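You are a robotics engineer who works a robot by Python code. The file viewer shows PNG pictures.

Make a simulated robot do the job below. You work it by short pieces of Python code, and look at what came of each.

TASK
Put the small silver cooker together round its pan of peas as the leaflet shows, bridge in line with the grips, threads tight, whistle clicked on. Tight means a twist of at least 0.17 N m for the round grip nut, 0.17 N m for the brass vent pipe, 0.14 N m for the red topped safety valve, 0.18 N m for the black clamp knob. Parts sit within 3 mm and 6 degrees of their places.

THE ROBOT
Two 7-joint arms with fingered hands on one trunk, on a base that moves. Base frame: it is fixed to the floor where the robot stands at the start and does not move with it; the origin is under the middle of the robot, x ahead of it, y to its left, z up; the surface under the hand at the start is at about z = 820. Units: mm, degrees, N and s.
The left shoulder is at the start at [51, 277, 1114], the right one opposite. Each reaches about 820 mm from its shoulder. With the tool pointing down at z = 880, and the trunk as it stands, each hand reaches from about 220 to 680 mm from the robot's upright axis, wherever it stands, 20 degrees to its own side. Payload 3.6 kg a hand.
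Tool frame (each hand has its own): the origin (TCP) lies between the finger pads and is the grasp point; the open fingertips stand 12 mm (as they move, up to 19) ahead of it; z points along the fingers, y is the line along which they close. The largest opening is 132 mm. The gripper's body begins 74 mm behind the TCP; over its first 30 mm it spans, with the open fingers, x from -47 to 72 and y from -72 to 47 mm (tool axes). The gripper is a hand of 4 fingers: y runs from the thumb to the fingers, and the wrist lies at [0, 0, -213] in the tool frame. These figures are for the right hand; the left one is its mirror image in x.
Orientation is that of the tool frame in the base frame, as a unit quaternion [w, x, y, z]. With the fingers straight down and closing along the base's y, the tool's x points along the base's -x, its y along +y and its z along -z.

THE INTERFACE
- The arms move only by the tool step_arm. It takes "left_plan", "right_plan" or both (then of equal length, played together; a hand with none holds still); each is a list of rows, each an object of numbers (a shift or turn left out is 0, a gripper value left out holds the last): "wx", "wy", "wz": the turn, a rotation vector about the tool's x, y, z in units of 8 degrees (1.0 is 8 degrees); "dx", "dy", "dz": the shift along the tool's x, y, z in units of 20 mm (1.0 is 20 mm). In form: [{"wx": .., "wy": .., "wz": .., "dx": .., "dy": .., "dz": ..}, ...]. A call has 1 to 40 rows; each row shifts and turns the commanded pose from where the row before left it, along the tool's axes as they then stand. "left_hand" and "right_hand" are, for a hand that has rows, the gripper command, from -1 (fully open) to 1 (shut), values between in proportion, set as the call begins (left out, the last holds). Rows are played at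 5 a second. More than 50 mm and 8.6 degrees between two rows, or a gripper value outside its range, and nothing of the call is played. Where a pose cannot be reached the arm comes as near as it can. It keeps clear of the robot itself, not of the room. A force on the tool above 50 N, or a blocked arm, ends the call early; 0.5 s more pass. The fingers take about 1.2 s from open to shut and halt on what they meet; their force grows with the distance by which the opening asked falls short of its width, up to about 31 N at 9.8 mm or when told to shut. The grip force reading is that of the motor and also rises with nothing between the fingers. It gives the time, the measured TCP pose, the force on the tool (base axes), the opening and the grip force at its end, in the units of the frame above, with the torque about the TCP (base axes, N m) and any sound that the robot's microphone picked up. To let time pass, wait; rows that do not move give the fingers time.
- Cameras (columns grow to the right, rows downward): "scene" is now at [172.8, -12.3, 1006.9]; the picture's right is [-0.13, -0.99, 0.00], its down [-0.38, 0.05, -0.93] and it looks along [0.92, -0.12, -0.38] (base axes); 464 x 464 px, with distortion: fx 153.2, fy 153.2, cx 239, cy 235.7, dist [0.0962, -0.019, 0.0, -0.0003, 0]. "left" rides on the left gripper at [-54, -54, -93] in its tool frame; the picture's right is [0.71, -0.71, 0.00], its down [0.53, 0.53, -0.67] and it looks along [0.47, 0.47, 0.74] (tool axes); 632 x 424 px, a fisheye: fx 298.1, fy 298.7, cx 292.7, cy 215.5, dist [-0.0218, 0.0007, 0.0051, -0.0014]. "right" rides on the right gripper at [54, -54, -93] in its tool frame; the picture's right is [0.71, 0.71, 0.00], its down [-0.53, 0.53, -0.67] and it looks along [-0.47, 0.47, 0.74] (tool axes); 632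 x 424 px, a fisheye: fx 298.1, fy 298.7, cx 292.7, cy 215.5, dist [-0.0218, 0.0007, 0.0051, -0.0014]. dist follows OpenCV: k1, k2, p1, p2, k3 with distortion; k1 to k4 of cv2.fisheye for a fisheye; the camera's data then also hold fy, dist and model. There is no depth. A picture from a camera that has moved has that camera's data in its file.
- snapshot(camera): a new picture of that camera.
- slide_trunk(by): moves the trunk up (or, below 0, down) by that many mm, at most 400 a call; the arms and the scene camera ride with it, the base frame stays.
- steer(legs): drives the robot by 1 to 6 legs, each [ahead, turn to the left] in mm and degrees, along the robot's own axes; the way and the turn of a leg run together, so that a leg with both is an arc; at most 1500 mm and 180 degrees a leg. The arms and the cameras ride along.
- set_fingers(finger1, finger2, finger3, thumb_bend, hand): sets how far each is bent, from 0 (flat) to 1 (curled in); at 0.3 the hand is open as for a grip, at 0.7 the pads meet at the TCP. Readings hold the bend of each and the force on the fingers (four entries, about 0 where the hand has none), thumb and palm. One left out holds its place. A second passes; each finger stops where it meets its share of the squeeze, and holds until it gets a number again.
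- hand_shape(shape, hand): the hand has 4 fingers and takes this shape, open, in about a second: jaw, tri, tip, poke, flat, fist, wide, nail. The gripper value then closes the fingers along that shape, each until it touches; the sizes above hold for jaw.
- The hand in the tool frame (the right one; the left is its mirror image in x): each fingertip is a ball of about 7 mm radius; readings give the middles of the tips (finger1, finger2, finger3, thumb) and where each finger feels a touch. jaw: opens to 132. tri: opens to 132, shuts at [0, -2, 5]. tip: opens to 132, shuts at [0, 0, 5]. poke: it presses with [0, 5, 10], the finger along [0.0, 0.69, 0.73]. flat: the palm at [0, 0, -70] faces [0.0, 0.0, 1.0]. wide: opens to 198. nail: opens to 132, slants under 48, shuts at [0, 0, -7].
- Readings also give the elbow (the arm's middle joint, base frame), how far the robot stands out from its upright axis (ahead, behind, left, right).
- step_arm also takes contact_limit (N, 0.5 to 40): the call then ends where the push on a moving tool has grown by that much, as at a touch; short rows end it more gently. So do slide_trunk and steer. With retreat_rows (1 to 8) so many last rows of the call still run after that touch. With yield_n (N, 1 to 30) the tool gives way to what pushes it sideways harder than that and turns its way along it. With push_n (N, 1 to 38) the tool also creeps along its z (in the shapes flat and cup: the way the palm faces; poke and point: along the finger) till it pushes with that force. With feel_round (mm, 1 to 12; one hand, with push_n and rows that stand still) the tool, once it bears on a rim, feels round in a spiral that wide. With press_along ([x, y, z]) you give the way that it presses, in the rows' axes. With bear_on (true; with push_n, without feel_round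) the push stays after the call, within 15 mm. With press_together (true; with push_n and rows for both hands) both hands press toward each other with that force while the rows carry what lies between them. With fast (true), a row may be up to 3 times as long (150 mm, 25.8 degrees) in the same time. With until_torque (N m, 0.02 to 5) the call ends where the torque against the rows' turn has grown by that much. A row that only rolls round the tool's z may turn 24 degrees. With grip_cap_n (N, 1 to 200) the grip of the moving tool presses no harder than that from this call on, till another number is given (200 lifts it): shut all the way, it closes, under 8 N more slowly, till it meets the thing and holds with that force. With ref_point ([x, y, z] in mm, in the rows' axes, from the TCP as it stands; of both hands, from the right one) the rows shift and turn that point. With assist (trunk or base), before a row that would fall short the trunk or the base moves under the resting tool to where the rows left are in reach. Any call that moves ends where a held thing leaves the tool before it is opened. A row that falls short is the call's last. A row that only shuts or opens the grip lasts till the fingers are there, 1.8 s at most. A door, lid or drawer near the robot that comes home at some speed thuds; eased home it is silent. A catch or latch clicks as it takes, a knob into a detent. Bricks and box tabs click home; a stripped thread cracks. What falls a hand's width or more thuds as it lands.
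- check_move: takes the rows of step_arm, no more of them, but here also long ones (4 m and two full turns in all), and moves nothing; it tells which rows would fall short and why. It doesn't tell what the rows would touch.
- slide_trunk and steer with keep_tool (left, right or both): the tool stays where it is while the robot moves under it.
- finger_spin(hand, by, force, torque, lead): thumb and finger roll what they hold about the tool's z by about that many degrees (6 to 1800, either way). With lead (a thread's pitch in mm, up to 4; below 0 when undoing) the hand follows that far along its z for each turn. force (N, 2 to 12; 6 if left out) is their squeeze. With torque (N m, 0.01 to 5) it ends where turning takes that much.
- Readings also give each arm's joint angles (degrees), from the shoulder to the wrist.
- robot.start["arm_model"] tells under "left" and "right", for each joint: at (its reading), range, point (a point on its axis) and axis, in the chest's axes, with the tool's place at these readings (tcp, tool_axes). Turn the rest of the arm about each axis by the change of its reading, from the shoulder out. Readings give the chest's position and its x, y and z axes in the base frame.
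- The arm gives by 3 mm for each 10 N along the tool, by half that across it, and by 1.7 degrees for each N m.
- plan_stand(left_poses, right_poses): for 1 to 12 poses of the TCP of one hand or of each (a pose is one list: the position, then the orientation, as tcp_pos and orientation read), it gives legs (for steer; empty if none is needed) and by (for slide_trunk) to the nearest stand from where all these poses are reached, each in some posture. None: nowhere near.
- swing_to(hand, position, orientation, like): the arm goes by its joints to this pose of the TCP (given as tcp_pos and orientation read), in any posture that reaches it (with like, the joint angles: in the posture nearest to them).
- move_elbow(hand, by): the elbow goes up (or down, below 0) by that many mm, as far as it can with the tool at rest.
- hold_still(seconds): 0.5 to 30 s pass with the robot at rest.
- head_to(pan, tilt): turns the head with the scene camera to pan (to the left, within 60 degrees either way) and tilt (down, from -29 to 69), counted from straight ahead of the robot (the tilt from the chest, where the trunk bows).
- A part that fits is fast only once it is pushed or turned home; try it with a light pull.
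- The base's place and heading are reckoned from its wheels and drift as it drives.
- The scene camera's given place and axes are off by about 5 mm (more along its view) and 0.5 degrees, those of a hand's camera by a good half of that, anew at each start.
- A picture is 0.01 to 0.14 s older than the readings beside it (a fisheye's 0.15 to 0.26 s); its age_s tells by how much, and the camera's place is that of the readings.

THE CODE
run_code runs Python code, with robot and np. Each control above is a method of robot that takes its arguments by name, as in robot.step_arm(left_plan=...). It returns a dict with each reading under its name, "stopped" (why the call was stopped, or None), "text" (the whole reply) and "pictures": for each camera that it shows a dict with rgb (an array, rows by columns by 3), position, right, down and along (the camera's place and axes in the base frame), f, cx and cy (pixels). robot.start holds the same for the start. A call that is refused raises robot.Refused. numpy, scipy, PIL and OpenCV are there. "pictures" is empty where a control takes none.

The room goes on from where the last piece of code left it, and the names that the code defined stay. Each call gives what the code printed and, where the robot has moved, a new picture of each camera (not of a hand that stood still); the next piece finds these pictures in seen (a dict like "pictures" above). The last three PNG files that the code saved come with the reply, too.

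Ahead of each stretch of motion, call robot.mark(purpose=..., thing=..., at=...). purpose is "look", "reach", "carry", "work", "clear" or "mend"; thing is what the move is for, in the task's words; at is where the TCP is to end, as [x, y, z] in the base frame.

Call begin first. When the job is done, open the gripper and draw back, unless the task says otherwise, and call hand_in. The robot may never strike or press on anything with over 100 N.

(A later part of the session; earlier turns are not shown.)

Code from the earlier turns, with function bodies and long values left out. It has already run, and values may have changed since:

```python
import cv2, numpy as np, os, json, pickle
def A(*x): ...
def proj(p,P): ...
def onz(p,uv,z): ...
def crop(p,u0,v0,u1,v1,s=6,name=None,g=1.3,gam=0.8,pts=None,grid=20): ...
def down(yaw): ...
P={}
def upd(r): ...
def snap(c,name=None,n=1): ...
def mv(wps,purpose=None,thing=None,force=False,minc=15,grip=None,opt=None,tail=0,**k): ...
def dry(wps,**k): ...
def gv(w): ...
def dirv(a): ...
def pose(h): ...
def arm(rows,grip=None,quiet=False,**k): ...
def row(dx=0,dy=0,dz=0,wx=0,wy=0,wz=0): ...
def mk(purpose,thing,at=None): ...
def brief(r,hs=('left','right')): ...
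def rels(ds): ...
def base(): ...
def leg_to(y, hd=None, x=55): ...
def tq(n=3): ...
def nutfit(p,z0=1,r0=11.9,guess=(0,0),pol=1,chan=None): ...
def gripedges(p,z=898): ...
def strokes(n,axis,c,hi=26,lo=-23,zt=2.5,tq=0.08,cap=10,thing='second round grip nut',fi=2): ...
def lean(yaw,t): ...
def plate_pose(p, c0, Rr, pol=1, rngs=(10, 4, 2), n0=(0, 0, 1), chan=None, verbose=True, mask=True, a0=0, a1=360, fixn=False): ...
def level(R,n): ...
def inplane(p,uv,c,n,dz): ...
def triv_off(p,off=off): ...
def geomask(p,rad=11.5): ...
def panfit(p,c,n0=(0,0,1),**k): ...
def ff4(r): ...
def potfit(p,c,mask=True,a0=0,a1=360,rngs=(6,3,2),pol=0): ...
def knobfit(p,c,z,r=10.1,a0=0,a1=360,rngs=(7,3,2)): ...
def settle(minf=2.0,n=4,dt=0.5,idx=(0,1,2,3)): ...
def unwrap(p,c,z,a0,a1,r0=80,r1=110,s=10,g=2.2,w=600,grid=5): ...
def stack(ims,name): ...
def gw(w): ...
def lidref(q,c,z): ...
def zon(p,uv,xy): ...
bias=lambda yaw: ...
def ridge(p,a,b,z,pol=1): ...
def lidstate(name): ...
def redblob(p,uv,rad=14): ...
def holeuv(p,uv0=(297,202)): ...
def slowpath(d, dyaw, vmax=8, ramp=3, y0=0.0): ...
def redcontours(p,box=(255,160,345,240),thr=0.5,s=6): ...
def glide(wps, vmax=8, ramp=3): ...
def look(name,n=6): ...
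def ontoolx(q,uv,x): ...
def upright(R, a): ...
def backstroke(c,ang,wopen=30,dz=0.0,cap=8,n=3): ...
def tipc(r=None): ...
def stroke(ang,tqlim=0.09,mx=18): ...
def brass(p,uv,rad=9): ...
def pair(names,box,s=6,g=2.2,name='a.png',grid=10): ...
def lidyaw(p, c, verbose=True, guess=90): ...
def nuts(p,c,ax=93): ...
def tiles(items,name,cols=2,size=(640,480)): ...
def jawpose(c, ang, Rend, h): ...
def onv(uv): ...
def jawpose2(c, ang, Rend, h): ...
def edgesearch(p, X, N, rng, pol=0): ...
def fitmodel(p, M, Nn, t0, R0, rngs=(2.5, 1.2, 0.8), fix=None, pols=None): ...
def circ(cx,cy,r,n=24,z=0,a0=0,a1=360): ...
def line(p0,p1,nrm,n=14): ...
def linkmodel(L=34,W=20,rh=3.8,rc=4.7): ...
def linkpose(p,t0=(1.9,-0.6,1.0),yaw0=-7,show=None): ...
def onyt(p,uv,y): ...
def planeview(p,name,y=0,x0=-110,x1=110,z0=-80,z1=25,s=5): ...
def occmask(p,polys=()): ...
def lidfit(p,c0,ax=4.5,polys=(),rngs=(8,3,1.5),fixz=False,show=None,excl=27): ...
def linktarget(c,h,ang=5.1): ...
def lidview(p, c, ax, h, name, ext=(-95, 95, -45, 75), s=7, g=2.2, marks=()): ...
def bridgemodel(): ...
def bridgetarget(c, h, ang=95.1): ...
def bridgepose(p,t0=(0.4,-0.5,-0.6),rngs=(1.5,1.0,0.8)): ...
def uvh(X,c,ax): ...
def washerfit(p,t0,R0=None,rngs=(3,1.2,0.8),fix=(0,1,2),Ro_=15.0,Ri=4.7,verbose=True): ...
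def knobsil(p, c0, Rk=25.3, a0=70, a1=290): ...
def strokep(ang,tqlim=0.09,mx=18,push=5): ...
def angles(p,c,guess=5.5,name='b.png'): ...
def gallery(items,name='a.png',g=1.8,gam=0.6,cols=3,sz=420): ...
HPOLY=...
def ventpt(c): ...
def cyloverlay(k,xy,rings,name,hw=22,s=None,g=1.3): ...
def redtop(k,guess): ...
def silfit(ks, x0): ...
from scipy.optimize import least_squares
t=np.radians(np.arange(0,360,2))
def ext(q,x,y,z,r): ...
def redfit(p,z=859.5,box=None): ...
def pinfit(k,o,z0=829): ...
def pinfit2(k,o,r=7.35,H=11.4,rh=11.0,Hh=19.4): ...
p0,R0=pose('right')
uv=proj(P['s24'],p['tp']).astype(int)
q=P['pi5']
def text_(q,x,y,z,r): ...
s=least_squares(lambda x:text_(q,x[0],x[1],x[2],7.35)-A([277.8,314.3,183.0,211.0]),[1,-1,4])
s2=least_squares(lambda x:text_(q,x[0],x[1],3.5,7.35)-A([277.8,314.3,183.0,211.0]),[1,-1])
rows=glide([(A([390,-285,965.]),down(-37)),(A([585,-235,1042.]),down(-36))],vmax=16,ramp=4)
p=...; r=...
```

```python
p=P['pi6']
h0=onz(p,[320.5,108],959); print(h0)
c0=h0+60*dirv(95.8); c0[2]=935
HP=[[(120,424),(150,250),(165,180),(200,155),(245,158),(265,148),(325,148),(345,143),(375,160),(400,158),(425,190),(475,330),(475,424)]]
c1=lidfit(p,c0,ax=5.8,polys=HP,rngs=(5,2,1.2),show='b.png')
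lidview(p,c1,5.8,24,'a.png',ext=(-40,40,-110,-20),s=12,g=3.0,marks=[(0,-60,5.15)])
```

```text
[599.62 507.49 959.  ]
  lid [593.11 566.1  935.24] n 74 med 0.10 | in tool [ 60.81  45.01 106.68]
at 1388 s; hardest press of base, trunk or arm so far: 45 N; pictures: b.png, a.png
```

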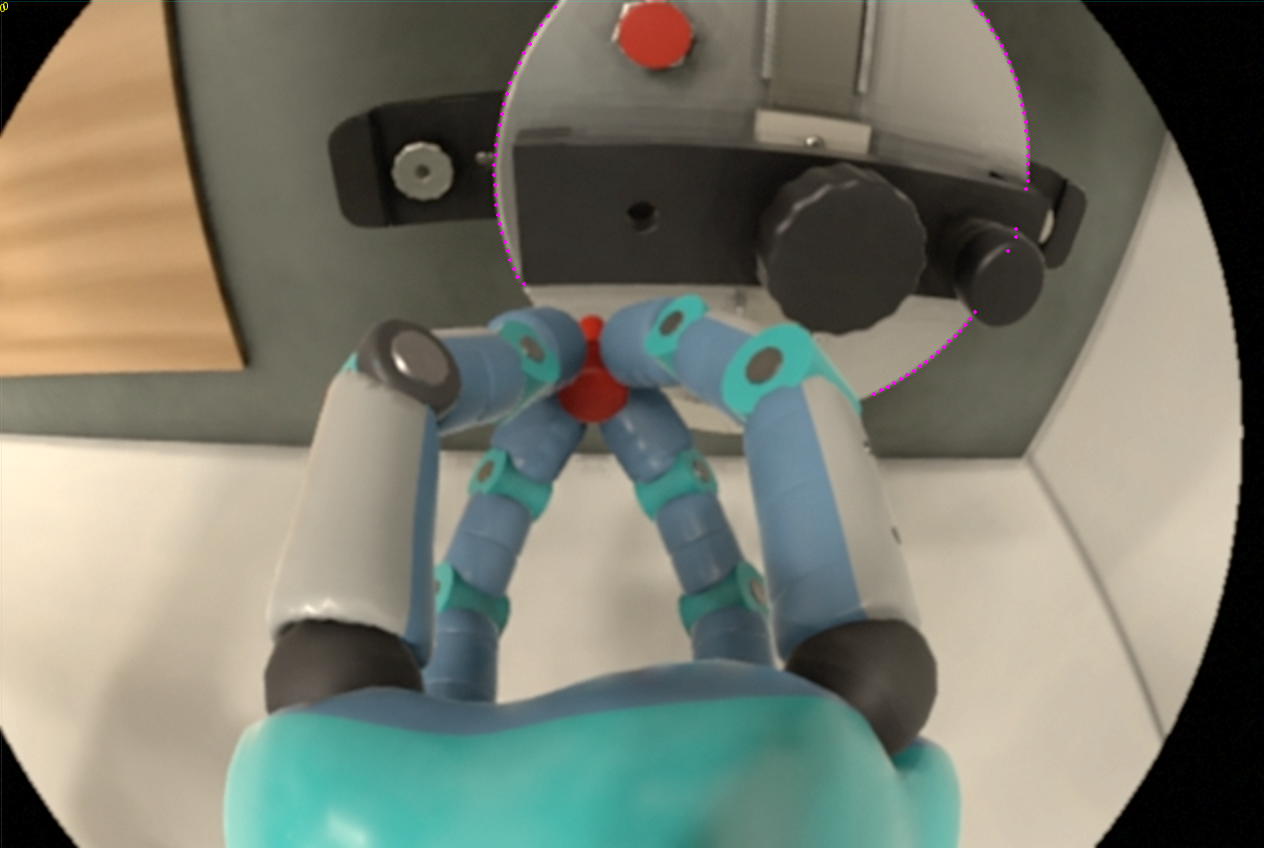

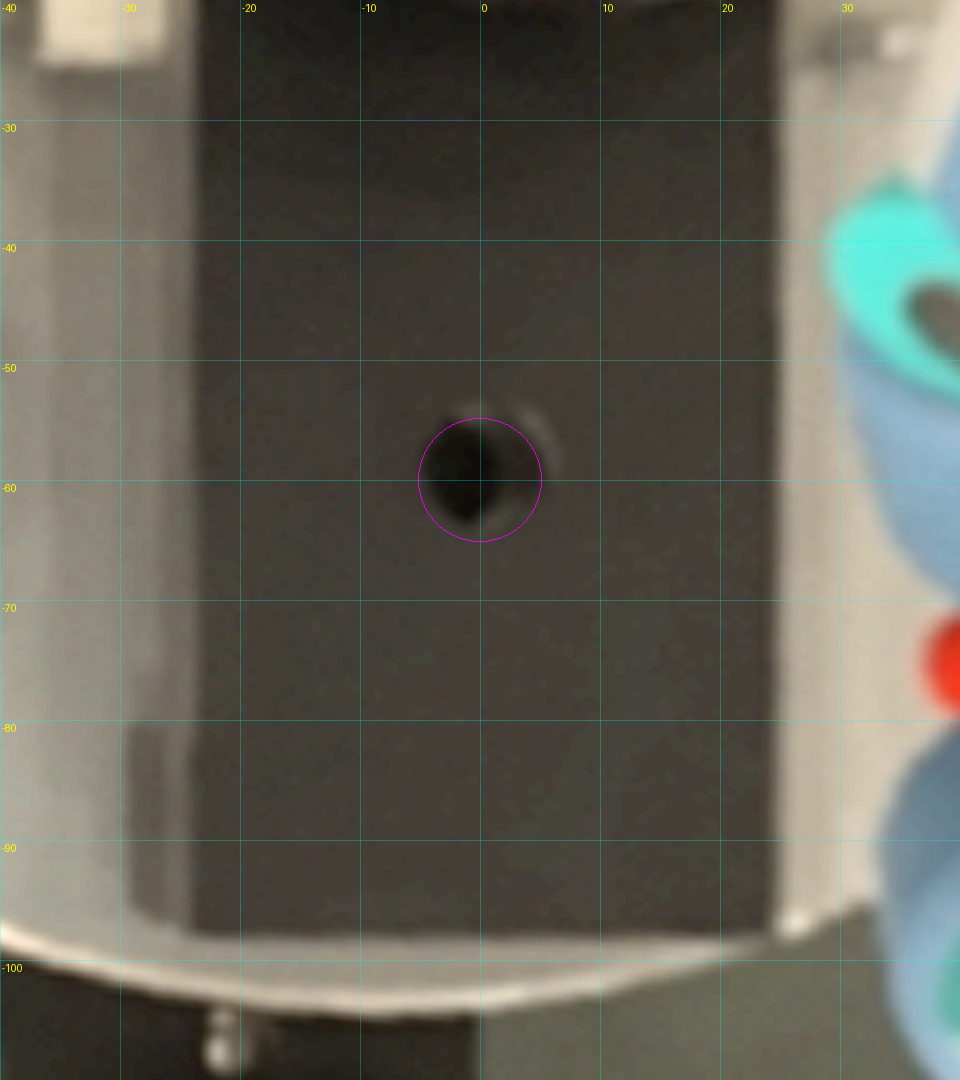

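```python
hole=c1+0.7*dirv(5.8)-58.7*dirv(95.8)+A([0,0,24]); print(hole)
Rt=down(-39.2); off=A([0.69,-1.15,0])
tg=hole-Rt@off+A([0,0,37])
mk('carry','small red pin',tg)
rows=glide([(tg+A([0,0,18]),Rt),(tg,Rt)],vmax=7)+[row(),row()]
r=arm(rows,contact_limit=3)
p=look('pi7'); print(p['tp']-tg)
c2=lidfit(p,c1,ax=5.8,polys=HP,rngs=(3,2,1.2),show='b.png')
crop(p,250,100,345,225,s=9,name='a.png',g=3.0,grid=10,pts=[hole+5.5*dirv(a) for a in range(0,360,20)])
```

```text
[599.74 507.77 959.24]
t 1391.6 base [19.6, 160.6, 87.7] trunk -506.0
  right p [600.8, 509.0, 995.7] yaw -39.2 tilt [-0.2 -0.2] F [0.3, 1.0, 0.4] T [-0.01, 0.01, -0.02] w 10.9 g 6.4 jaw
     ff [5.4, 5.2, 5.3, 0.0, 5.1, 0.0] tips [[11.8, -0.3, 5.7], [-0.2, 11.6, 5.2], [-12.4, -0.2, 4.9], [-0.5, -12.4, 4.9]] J [ 12  86 -10  96  86 -91  47] elb z 1209.0
  >> left_mean force: [0.01, 0.0, -0.04]
  >> right_mean force: [0.09, -0.1, -0.08]
  >> right_touch: [[7.5, 0.1, 4.4], [0.0, 6.9, 5.0], [-7.0, 0.0, 4.6], [-0.5, -7.6, 5.6]]
  look pi7 tcp [601.1 508.5 995.9] yaw -39.1 tilt [-0.1 -0.1]
[ 0.1   0.23 -0.3 ]
  lid [593.45 565.49 934.89] n 70 med 0.10 | in tool [41.93 39.6  60.94]
at 1392 s; hardest press of base, trunk or arm so far: 45 N; pictures: scene, right, b.png, a.png
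```

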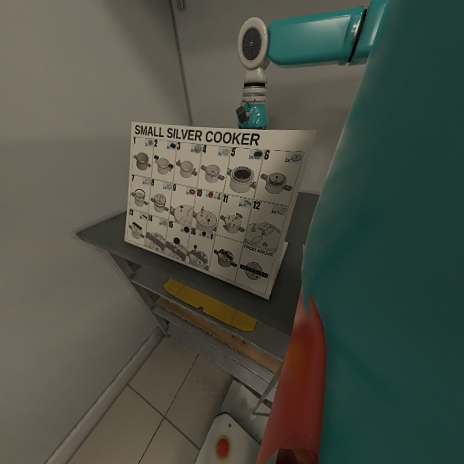

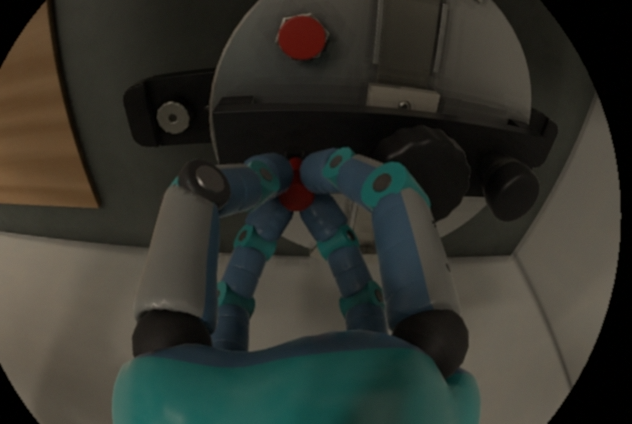

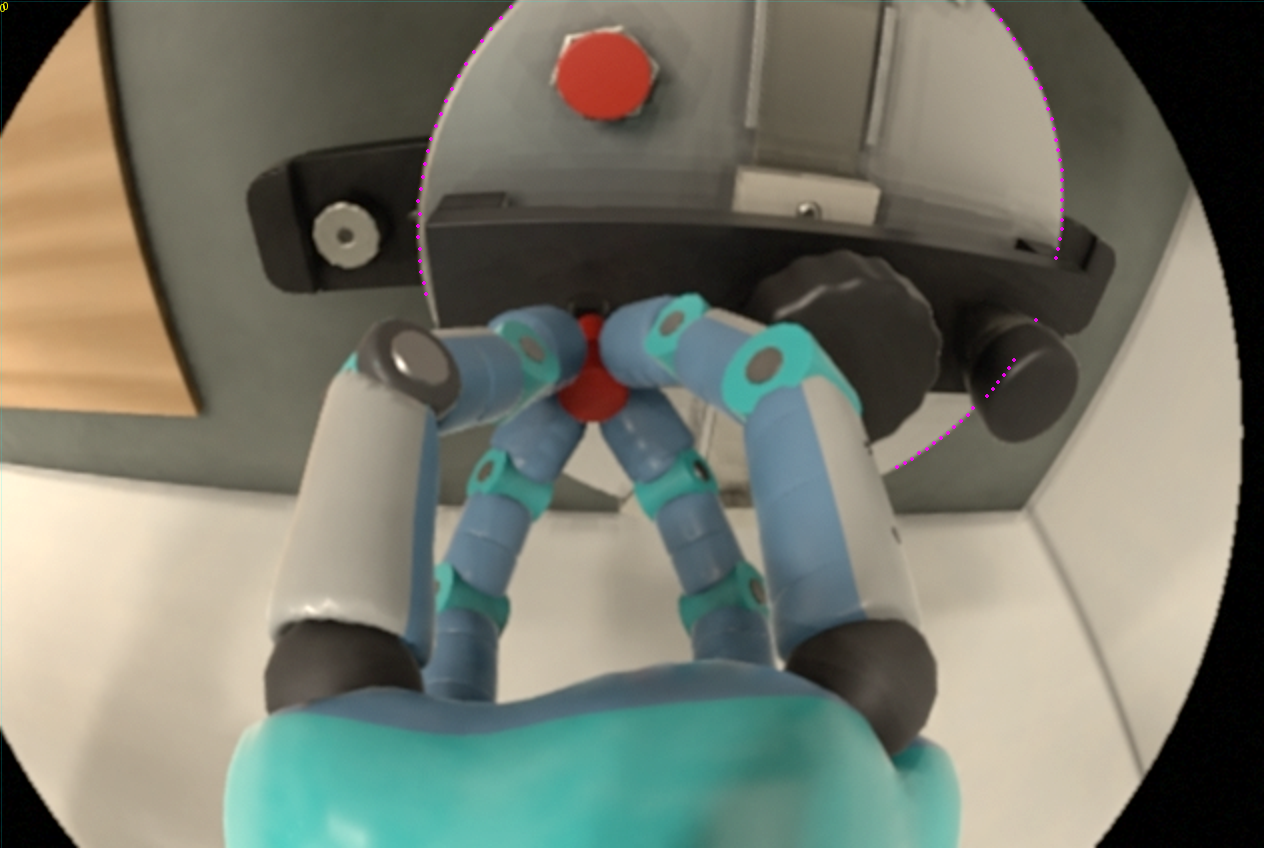

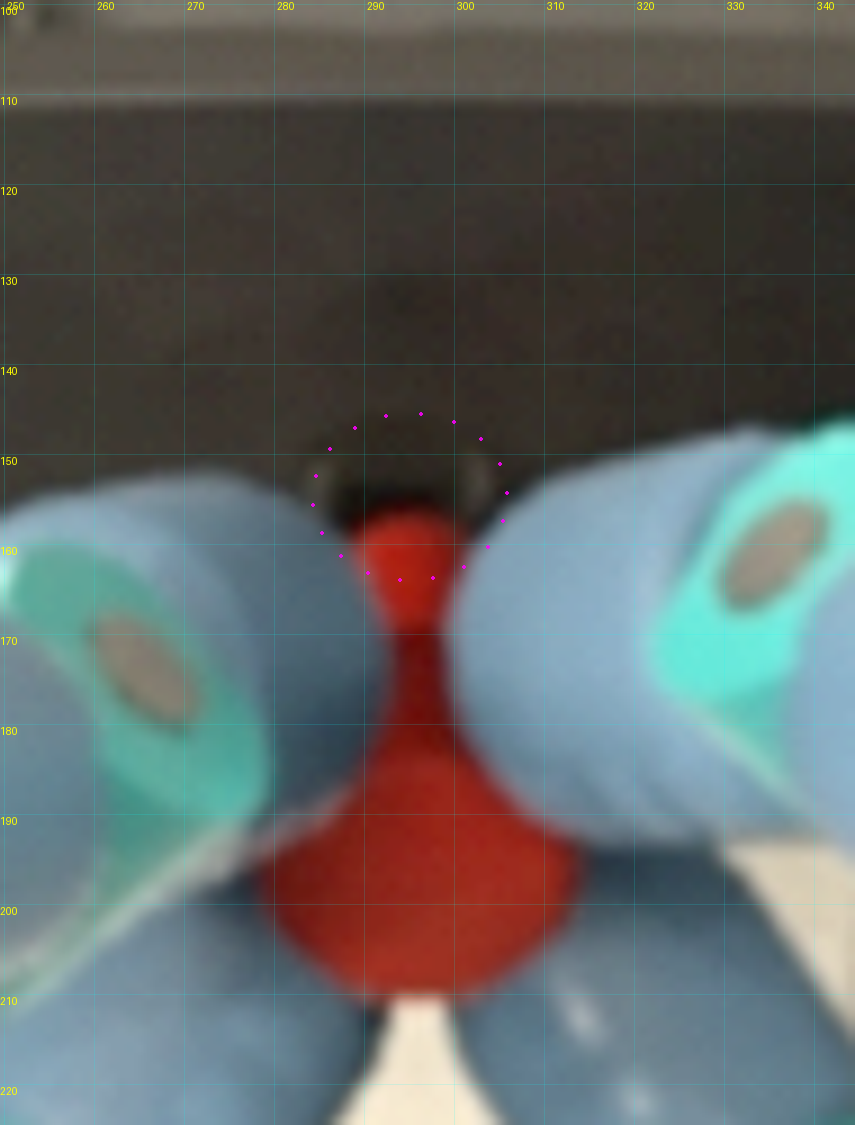

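```python
p0,R0=pose('right'); tg=p['tp']+A([0.2,-0.5,-14]); d=R0.T@A([0.2,-0.5,0])
mk('carry','small red pin',tg)
r=arm([row(d[0],d[1],2.0),row(dz=2.0)]+[row(dz=1.25)]*8+[row(),row()],contact_limit=2.0)
p=look('pi8'); print(p['tp']-tg, r['stopped'])
c3=lidfit(p,c2,ax=5.8,polys=HP,rngs=(2,1.2))
crop(p,250,100,345,225,s=9,name='a.png',g=3.0,grid=10,pts=[hole+5.5*dirv(a) for a in range(0,360,20)])
```

```text
t 1394.5 base [19.6, 160.6, 87.7] trunk -506.0
  right p [599.5, 506.8, 983.6] yaw -39.2 tilt [-0.2 -0.2] F [0.0, 0.4, 1.0] T [0.01, 0.02, 0.03] w 10.8 g 6.0 jaw
     ff [5.4, 5.1, 5.3, 0.0, 5.0, 0.0] tips [[11.8, -0.3, 5.7], [-0.2, 11.6, 5.2], [-12.4, -0.2, 4.9], [-0.5, -12.4, 4.9]] J [ 11  85 -11  96  85 -90  47] elb z 1204.0
  >> left_mean force: [0.02, -0.06, -0.22]
  >> right_mean force: [0.57, 0.06, -0.07]
  >> right_touch: [[7.0, 0.9, 5.2], [0.1, 6.5, 5.2], [-7.1, 0.2, 5.2], [0.6, -6.8, 5.3]]
  look pi8 tcp [600.7 506.3 983.3] yaw -39.2 tilt [-0.1 -0.2]
[-0.57 -1.61  1.4 ] None
  lid [593.33 565.12 935.08] n 67 med 0.07 | in tool [42.92 41.05 48.08]
at 1395 s; hardest press of base, trunk or arm so far: 45 N; pictures: scene, right, a.png
```

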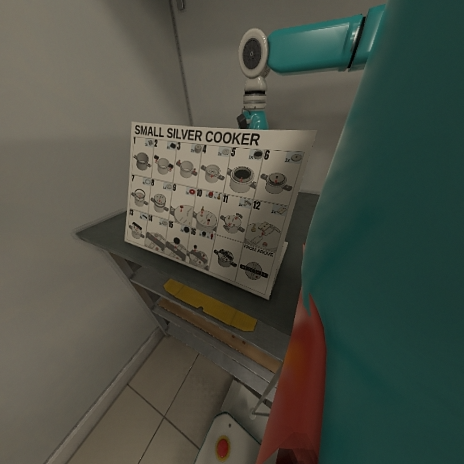

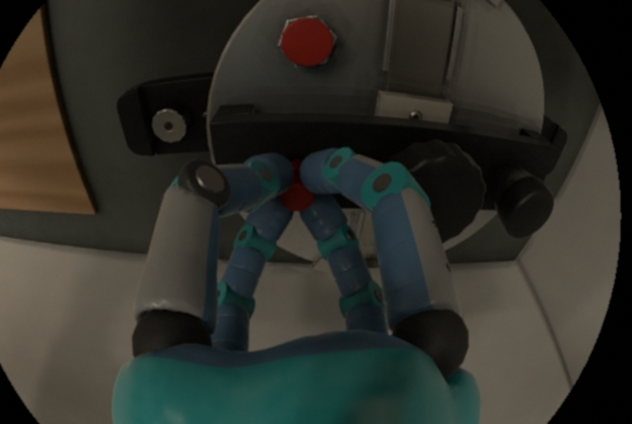

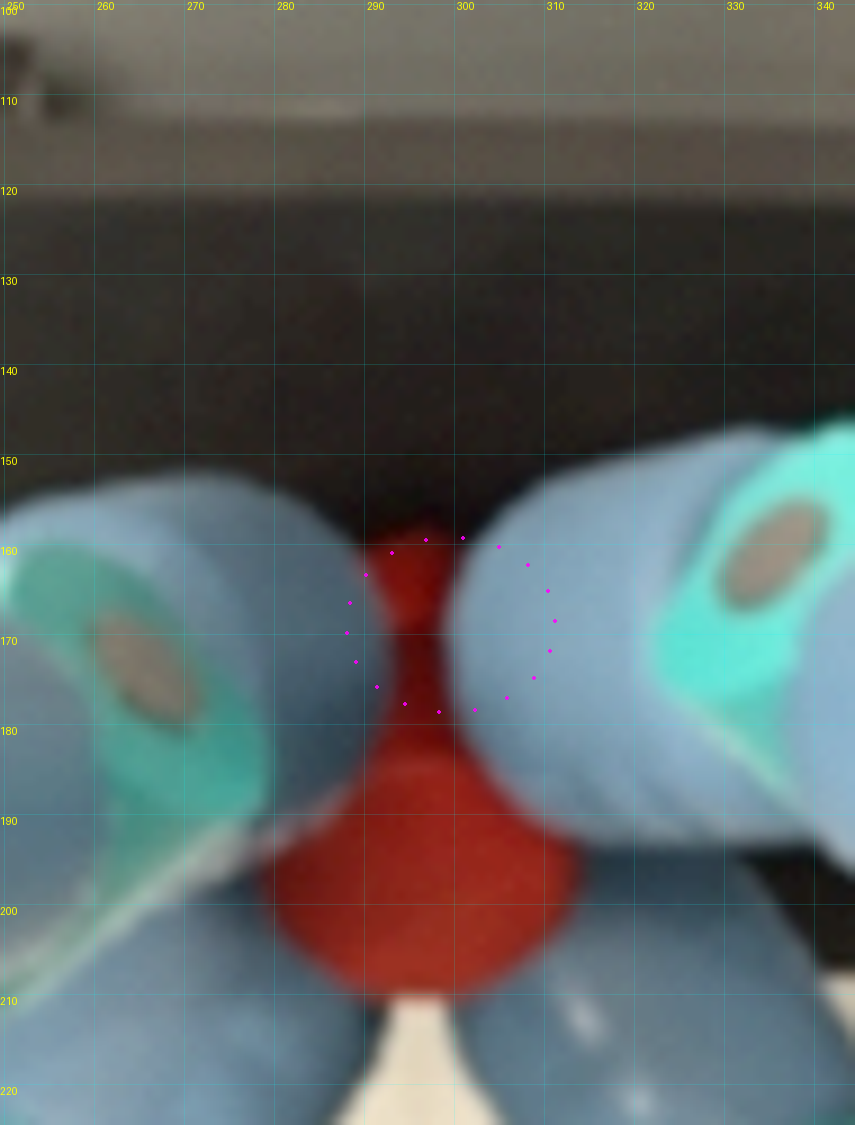

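```python
hole3=c3+0.7*dirv(5.8)-58.7*dirv(95.8)+A([0,0,24]); ht=p['tR'].T@(hole3-p['tp']); print(ht)
e=(ht-off)[:2]*0.7
mk('carry','small red pin',p['tp']+A([0,0,-11]))
r=arm([row(e[0],e[1],1.5)]+[row(dz=1.5)]*4+[row(dz=0.8)]*8+[row(),row()],contact_limit=2.5)
p=look('pi9'); print(r['stopped'],r.get('right_touch'))
c4=lidfit(p,c3,ax=5.8,polys=HP,rngs=(2,1.2))
crop(p,250,100,345,225,s=9,name='a.png',g=3.0,grid=10,pts=[hole3+5.5*dirv(a) for a in range(0,360,20)])
```

```text
[ 0.9  -0.05 24.27]
t 1397.7 base [19.6, 160.6, 87.7] trunk -506.0
  right p [601.1, 507.9, 972.0] yaw -39.2 tilt [-0.2 -0.2] F [0.0, -0.2, 0.9] T [0.0, -0.01, 0.01] w 10.9 g 6.1 jaw
     ff [6.1, 6.3, 6.1, 0.0, 5.2, 0.0] tips [[11.8, -0.3, 5.7], [-0.2, 11.6, 5.2], [-12.4, -0.2, 4.9], [-0.5, -12.4, 4.9]] J [ 11  84 -12  95  84 -89  47] elb z 1192.9
  >> right_touch: [[7.5, -0.4, 6.2], [0.5, 8.1, 5.4], [-6.9, -0.2, 5.4], [-0.6, -7.0, 4.3]]
  >> stopped in row 13 (right hand): the force on the tool changed by as much as was asked; the commanded pose now lies on the row's line, as far along as the tool got
  look pi9 tcp [601.7 507.7 971.2] yaw -39.1 tilt [-0.1 -0.1]
stopped in row 13 (right hand): the force on the tool changed by as much as was asked; the commanded pose now lies on the row's line, as far along as the tool got [[7.5, -0.4, 6.2], [0.5, 8.1, 5.4], [-6.9, -0.2, 5.4], [-0.6, -7.0, 4.3]]
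  lid [593.52 565.47 935.  ] n 71 med 0.11 | in tool [42.78 39.74 36.04]
at 1398 s; hardest press of base, trunk or arm so far: 45 N; pictures: scene, right, a.png
```

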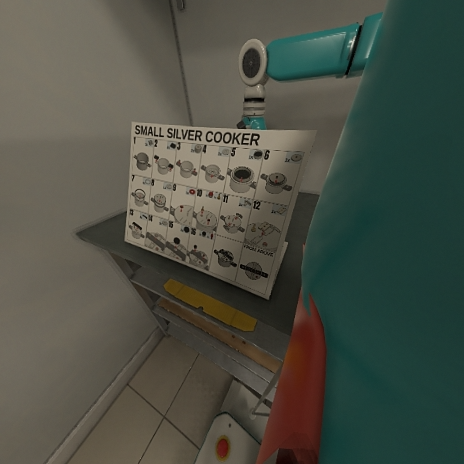

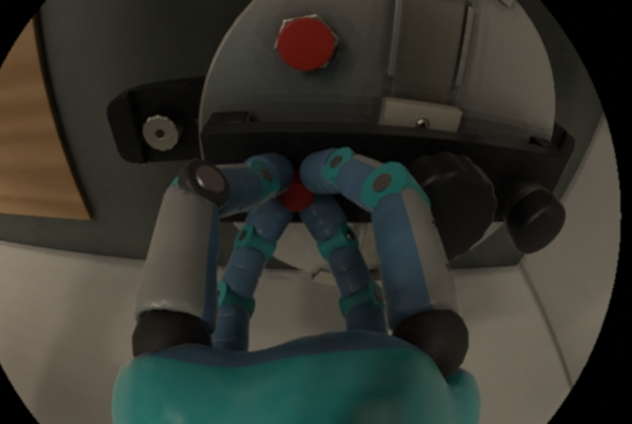

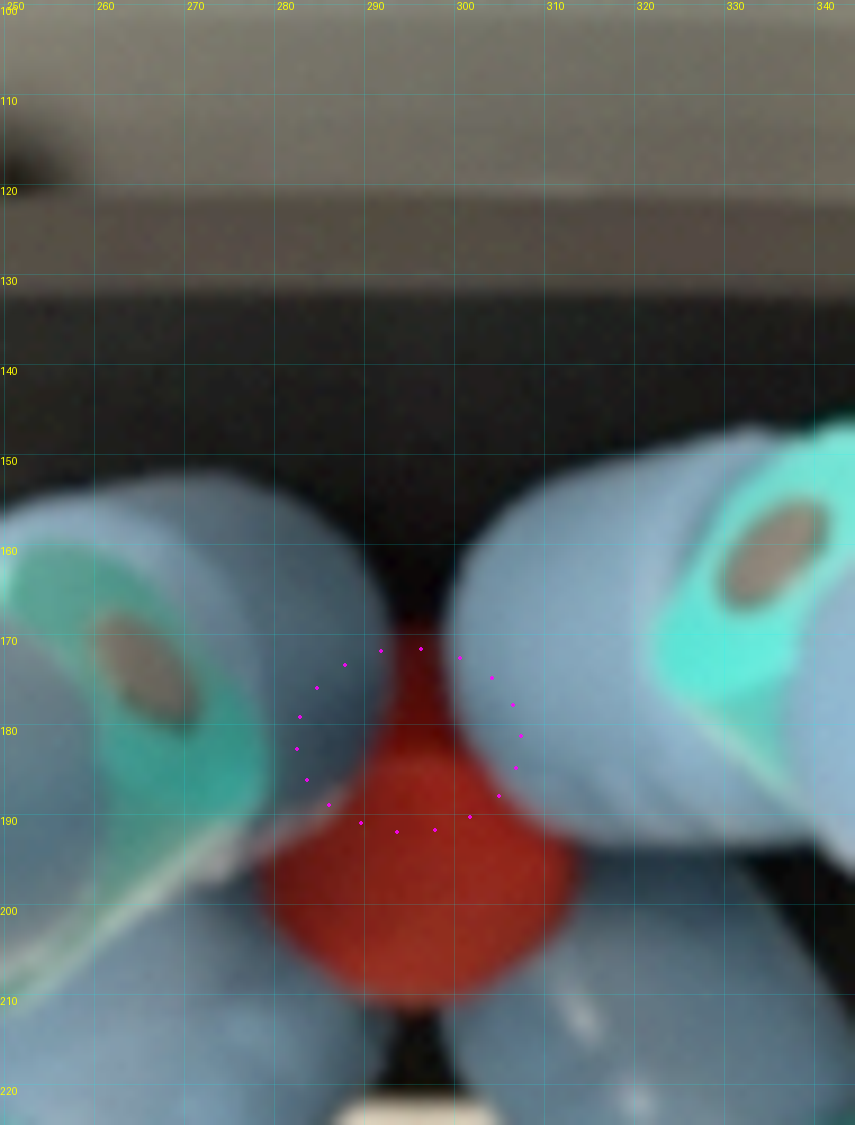

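```python
p0,R0=pose('right')
mk('clear','small red pin',p0+A([0,0,55]))
r=arm([row(),row(),row(dz=-0.5),row(dz=-0.5),row(dz=-2),row(dz=-4),row(dz=-7),row(dz=-10),row(dz=-12),row(dz=-11),row(dz=-8),row(),row()],grip=gv(30))
p=look('pi10')
c5=lidfit(p,c4,ax=5.8,polys=HPOLY,rngs=(2,1.2))
crop(p,0,0,632,424,s=2,name='a.png',g=2.0,grid=1000)
hole5=c5+0.7*dirv(5.8)-58.7*dirv(95.8)+A([0,0,24])
uv=proj(p,hole5).astype(int)
crop(p,uv[0]-35,uv[1]-30,uv[0]+35,uv[1]+40,s=13,name='b.png',g=2.5,grid=10,pts=[hole5+7.35*dirv(a)+A([0,0,z]) for a in range(0,360,20) for z in (0,11.2)])
```

```text
t 1401.2 base [19.6, 160.6, 87.7] trunk -506.0
  right p [602.8, 508.3, 1025.1] yaw -39.2 tilt [-0.2 -0.2] F [-0.4, -0.8, 0.4] T [-0.01, 0.02, 0.02] w 30.2 g 0.1 jaw
     ff [0.0, 0.1, 0.0, 0.0, 0.0, 0.1] tips [[20.6, 0.3, 4.7], [0.4, 22.7, 4.6], [-22.0, 0.3, 4.4], [-0.5, -21.5, 5.6]] J [ 13  88  -8  96  89 -94  47] elb z 1221.0
  >> left_mean force: [0.34, -0.15, -0.02]
  >> right_mean force: [-0.02, 0.01, 0.0]
  look pi10 tcp [ 602.4  507.5 1024.7] yaw -39.2 tilt [-0.1 -0.2]
  lid [594.23 565.02 935.32] n 55 med 0.11 | in tool [42.67 39.79 89.19]
at 1401 s; hardest press of base, trunk or arm so far: 45 N; pictures: scene, right, a.png, b.png
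```

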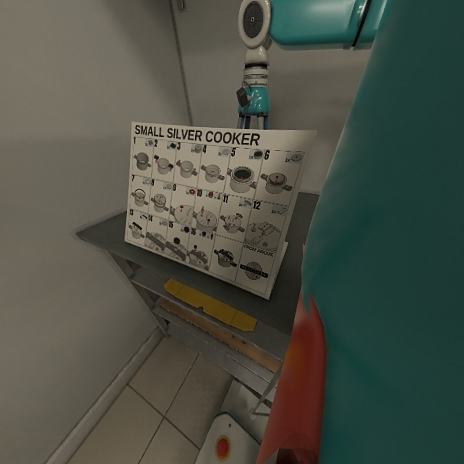

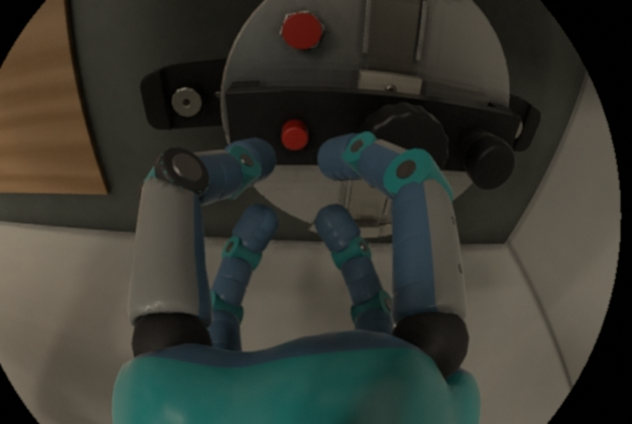

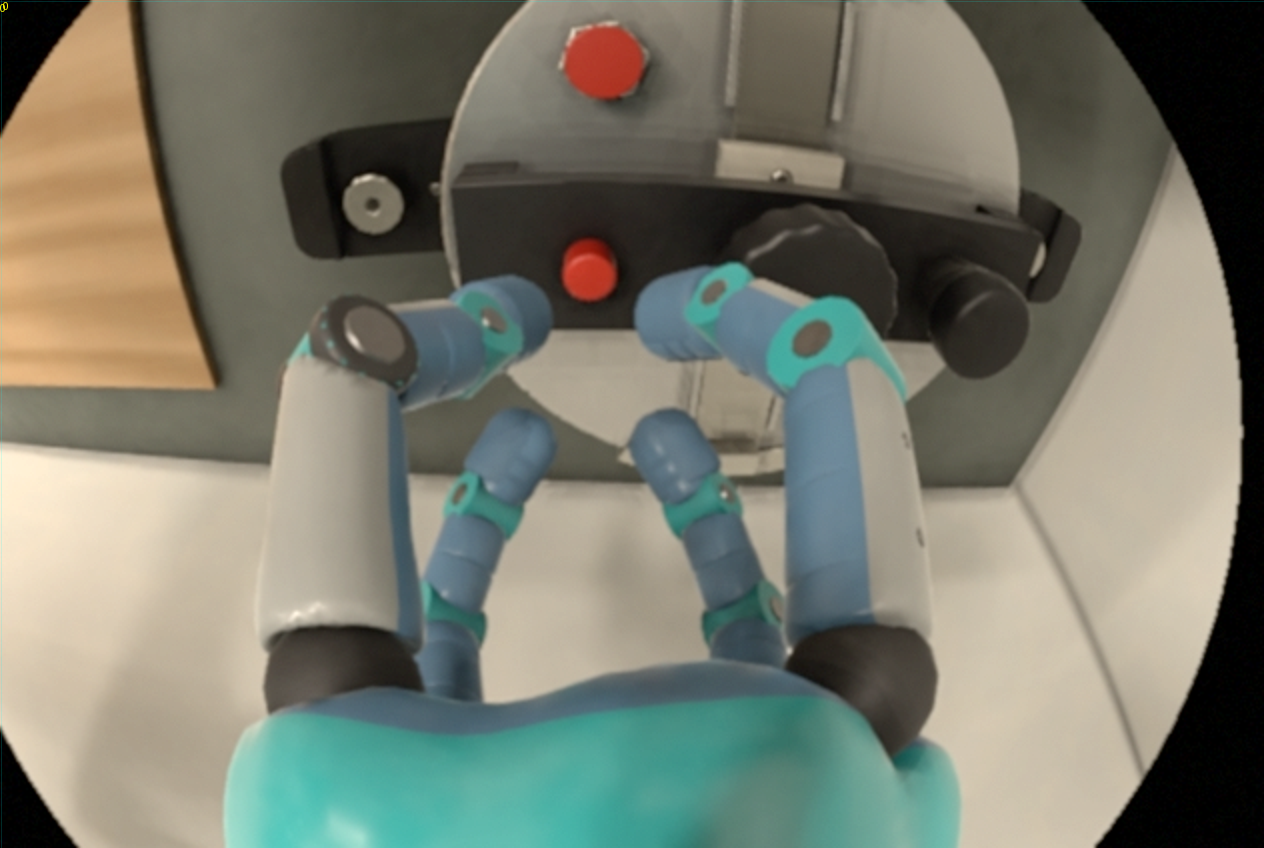

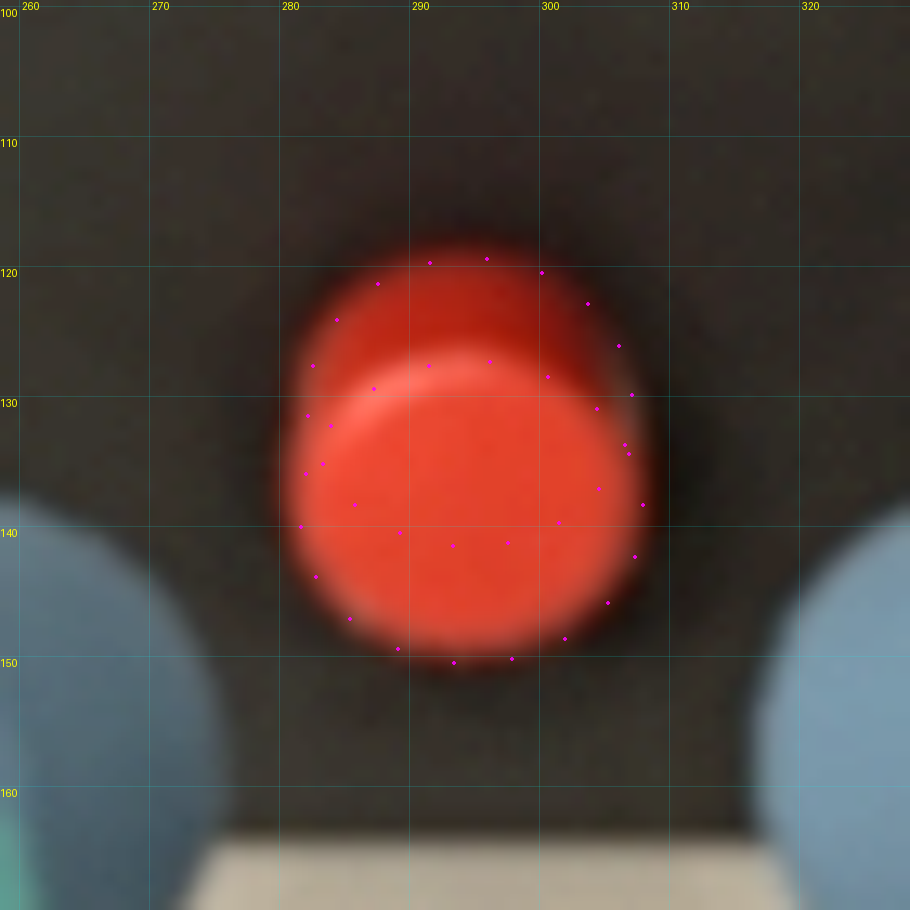

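```python
s_=snap('scene','s25',12); q=P['s25']
crop(q,120,115,320,305,s=7,name='a.png',g=1.5,grid=1000)
crop(q,175,235,285,295,s=14,name='b.png',g=1.7,grid=1000)
lidview(P['pi6'],c1,5.8,10,'c.png',ext=(-130,130,-190,190),s=3.4,g=2.2) if False else lidview(P['pi10'],c5,5.8,20,'c.png',ext=(-130,130,-190,190),s=3,g=2.4)
```

```text
at 1401 s; hardest press of base, trunk or arm so far: 45 N; pictures: a.png, b.png, c.png
```

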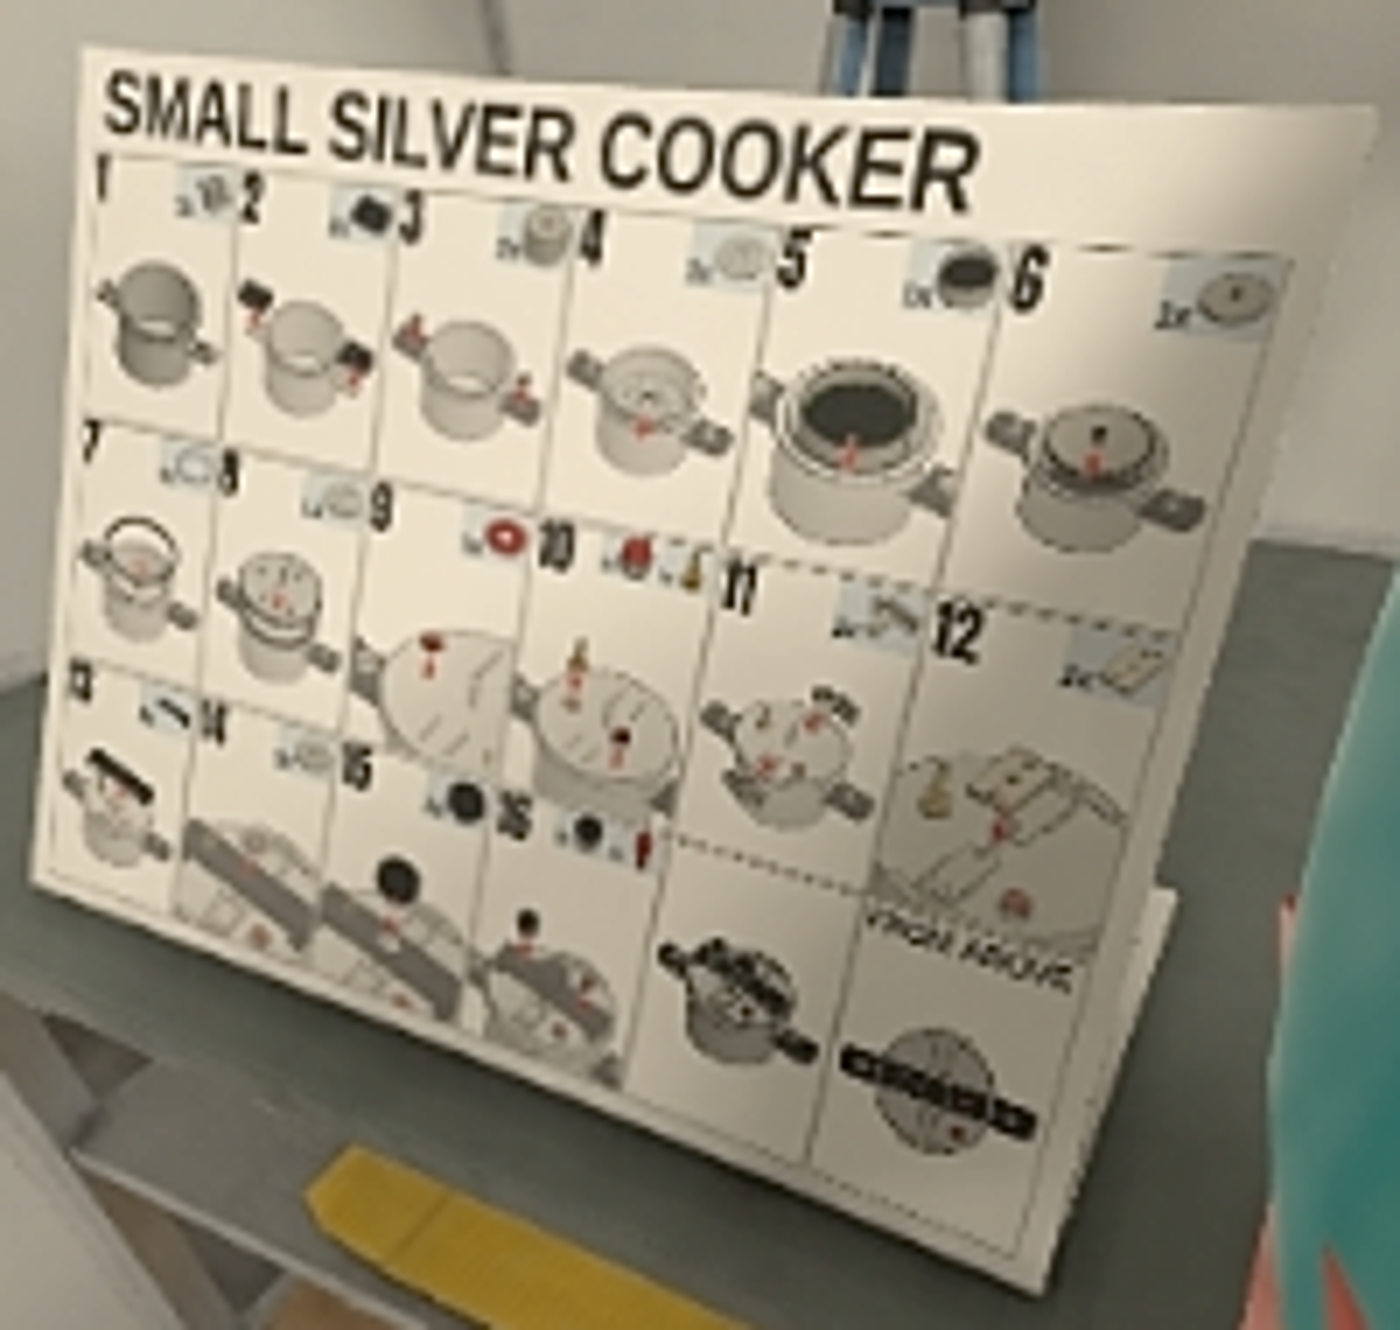

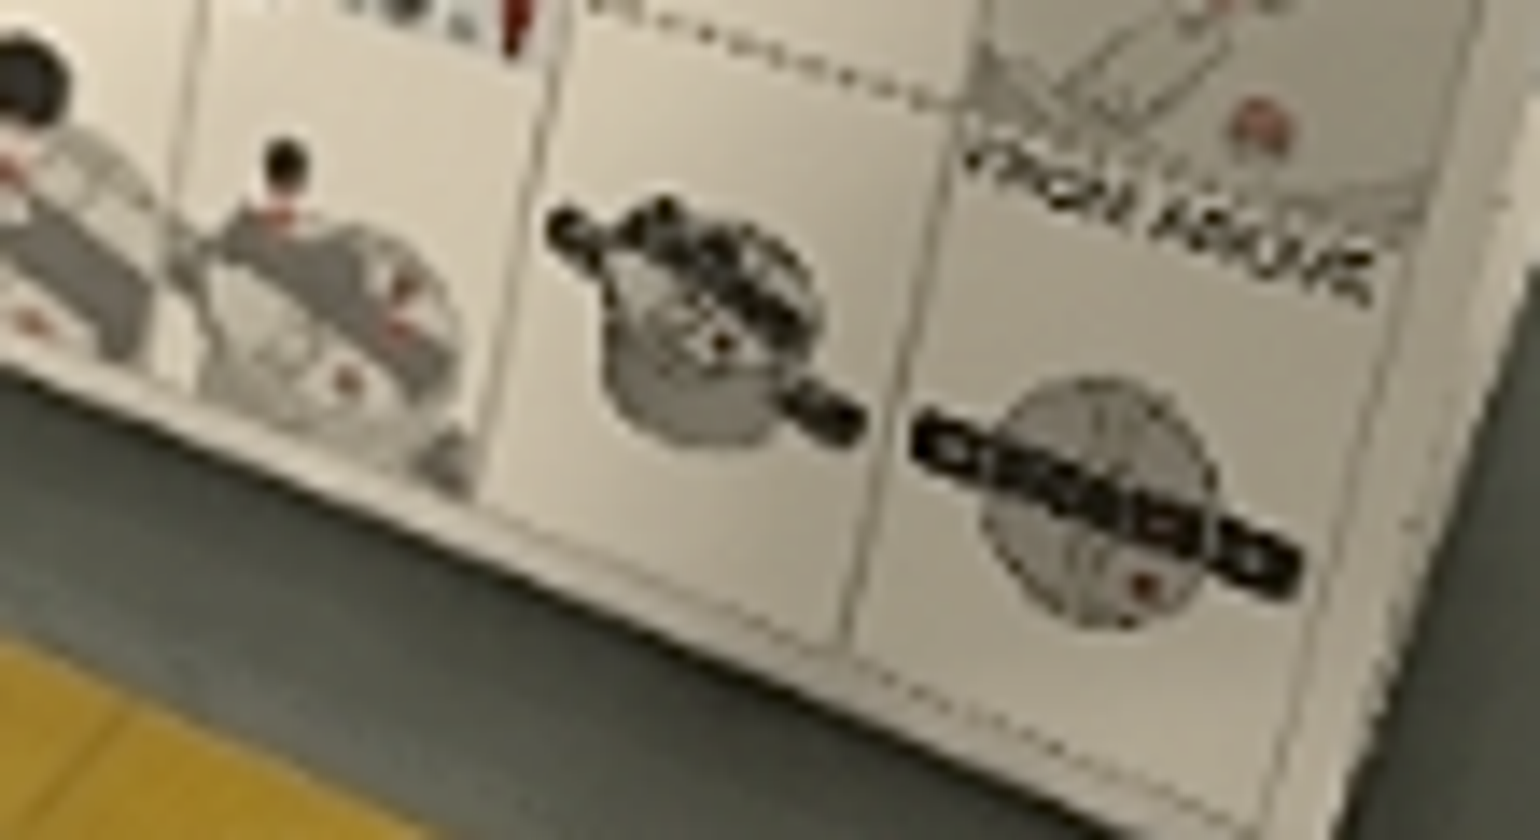

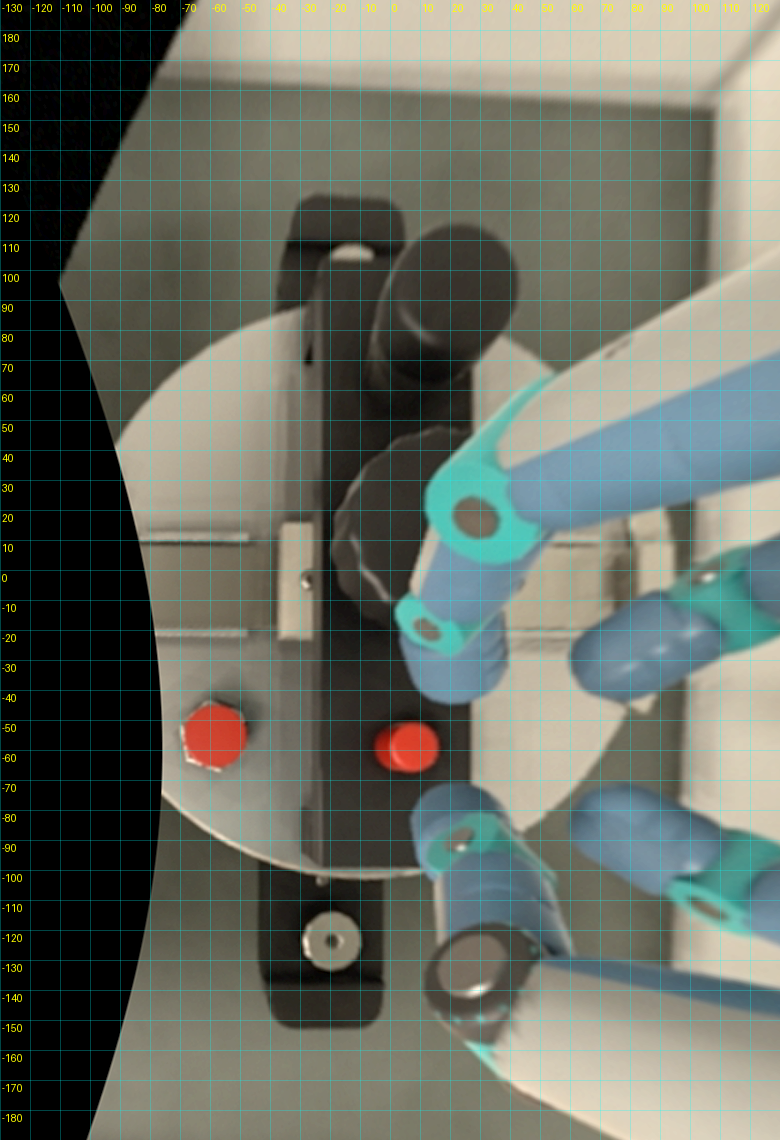

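```python
wp=[(A([575,370,1085.]),down(-30))]
dry(wp)
r=mv(wp,'clear','small silver cooker',grip=-1.0,tail=2)
if r is not None:
    p=look('fin'); crop(p,0,0,632,424,s=2,name='a.png',g=1.8,grid=1000)
```

```text
clear: shelf 130 leaflet arm 79 hand -18 | elbow z 1207..1264 end [ 608.   97. 1207.] J [ -33.   79.   50.  120.   93. -108.   43.] err 0.0
every row is in reach
clear: shelf 130 leaflet arm 79 hand -18 | elbow z 1207..1264 end [ 608.   97. 1207.] J [ -33.   79.   50.  120.   93. -108.   43.] err 0.0
NOT MOVED: every row is in reach
right fingertips at the last pose, as now bent (base frame): [[556.0, 381.0, 1080.0], [585.0, 389.0, 1080.0], [592.0, 360.0, 1080.0], [563.0, 352.0, 1080.0]]
at 1401 s; hardest press of base, trunk or arm so far: 45 N; pictures: scene
```

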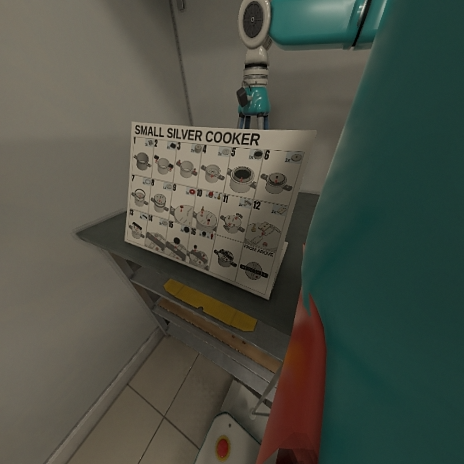

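```python
wp=[(A([625,385,1080.]),down(-39))]
dry(wp)
r=mv(wp,'clear','small silver cooker',grip=-1.0,tail=2,minc=5)
if r is not None:
    p=look('fin'); crop(p,0,0,632,424,s=2,name='a.png',g=1.8,grid=1000)
```

```text
clear: shelf 135 leaflet arm 83 hand 18 | elbow z 1218..1267 end [ 610.  105. 1219.] J [ -33.   82.   47.  109.   91. -105.   42.] err 0.0
every row is in reach
clear: shelf 135 leaflet arm 83 hand 18 | elbow z 1218..1267 end [ 610.  105. 1219.] J [ -33.   82.   47.  109.   91. -105.   42.] err 0.0
t 1402.8 base [19.6, 160.6, 87.7] trunk -506.0
  right p [622.3, 385.5, 1079.9] yaw -39.0 tilt [ 0.1 -0. ] F [-0.3, -0.2, 0.0] T [-0.01, 0.01, 0.0] w 131.0 g 0.0 jaw
     ff [0.0, 0.0, 0.0, 0.0, 0.0, 0.1] tips [[73.1, 0.0, 4.8], [-0.7, 73.1, 4.2], [-72.2, 0.4, 5.1], [-0.4, -73.3, 4.4]] J [ -36   83   48  109   92 -103   42] elb z 1228.7
  >> left_mean force: [0.12, 0.42, 0.15]
  >> right_mean force: [-0.06, -0.24, -0.19]
  look fin tcp [ 622.3  385.5 1080.1] yaw -39.0 tilt [0.1 0.1]
at 1403 s; hardest press of base, trunk or arm so far: 45 N; pictures: scene, right, a.png
```

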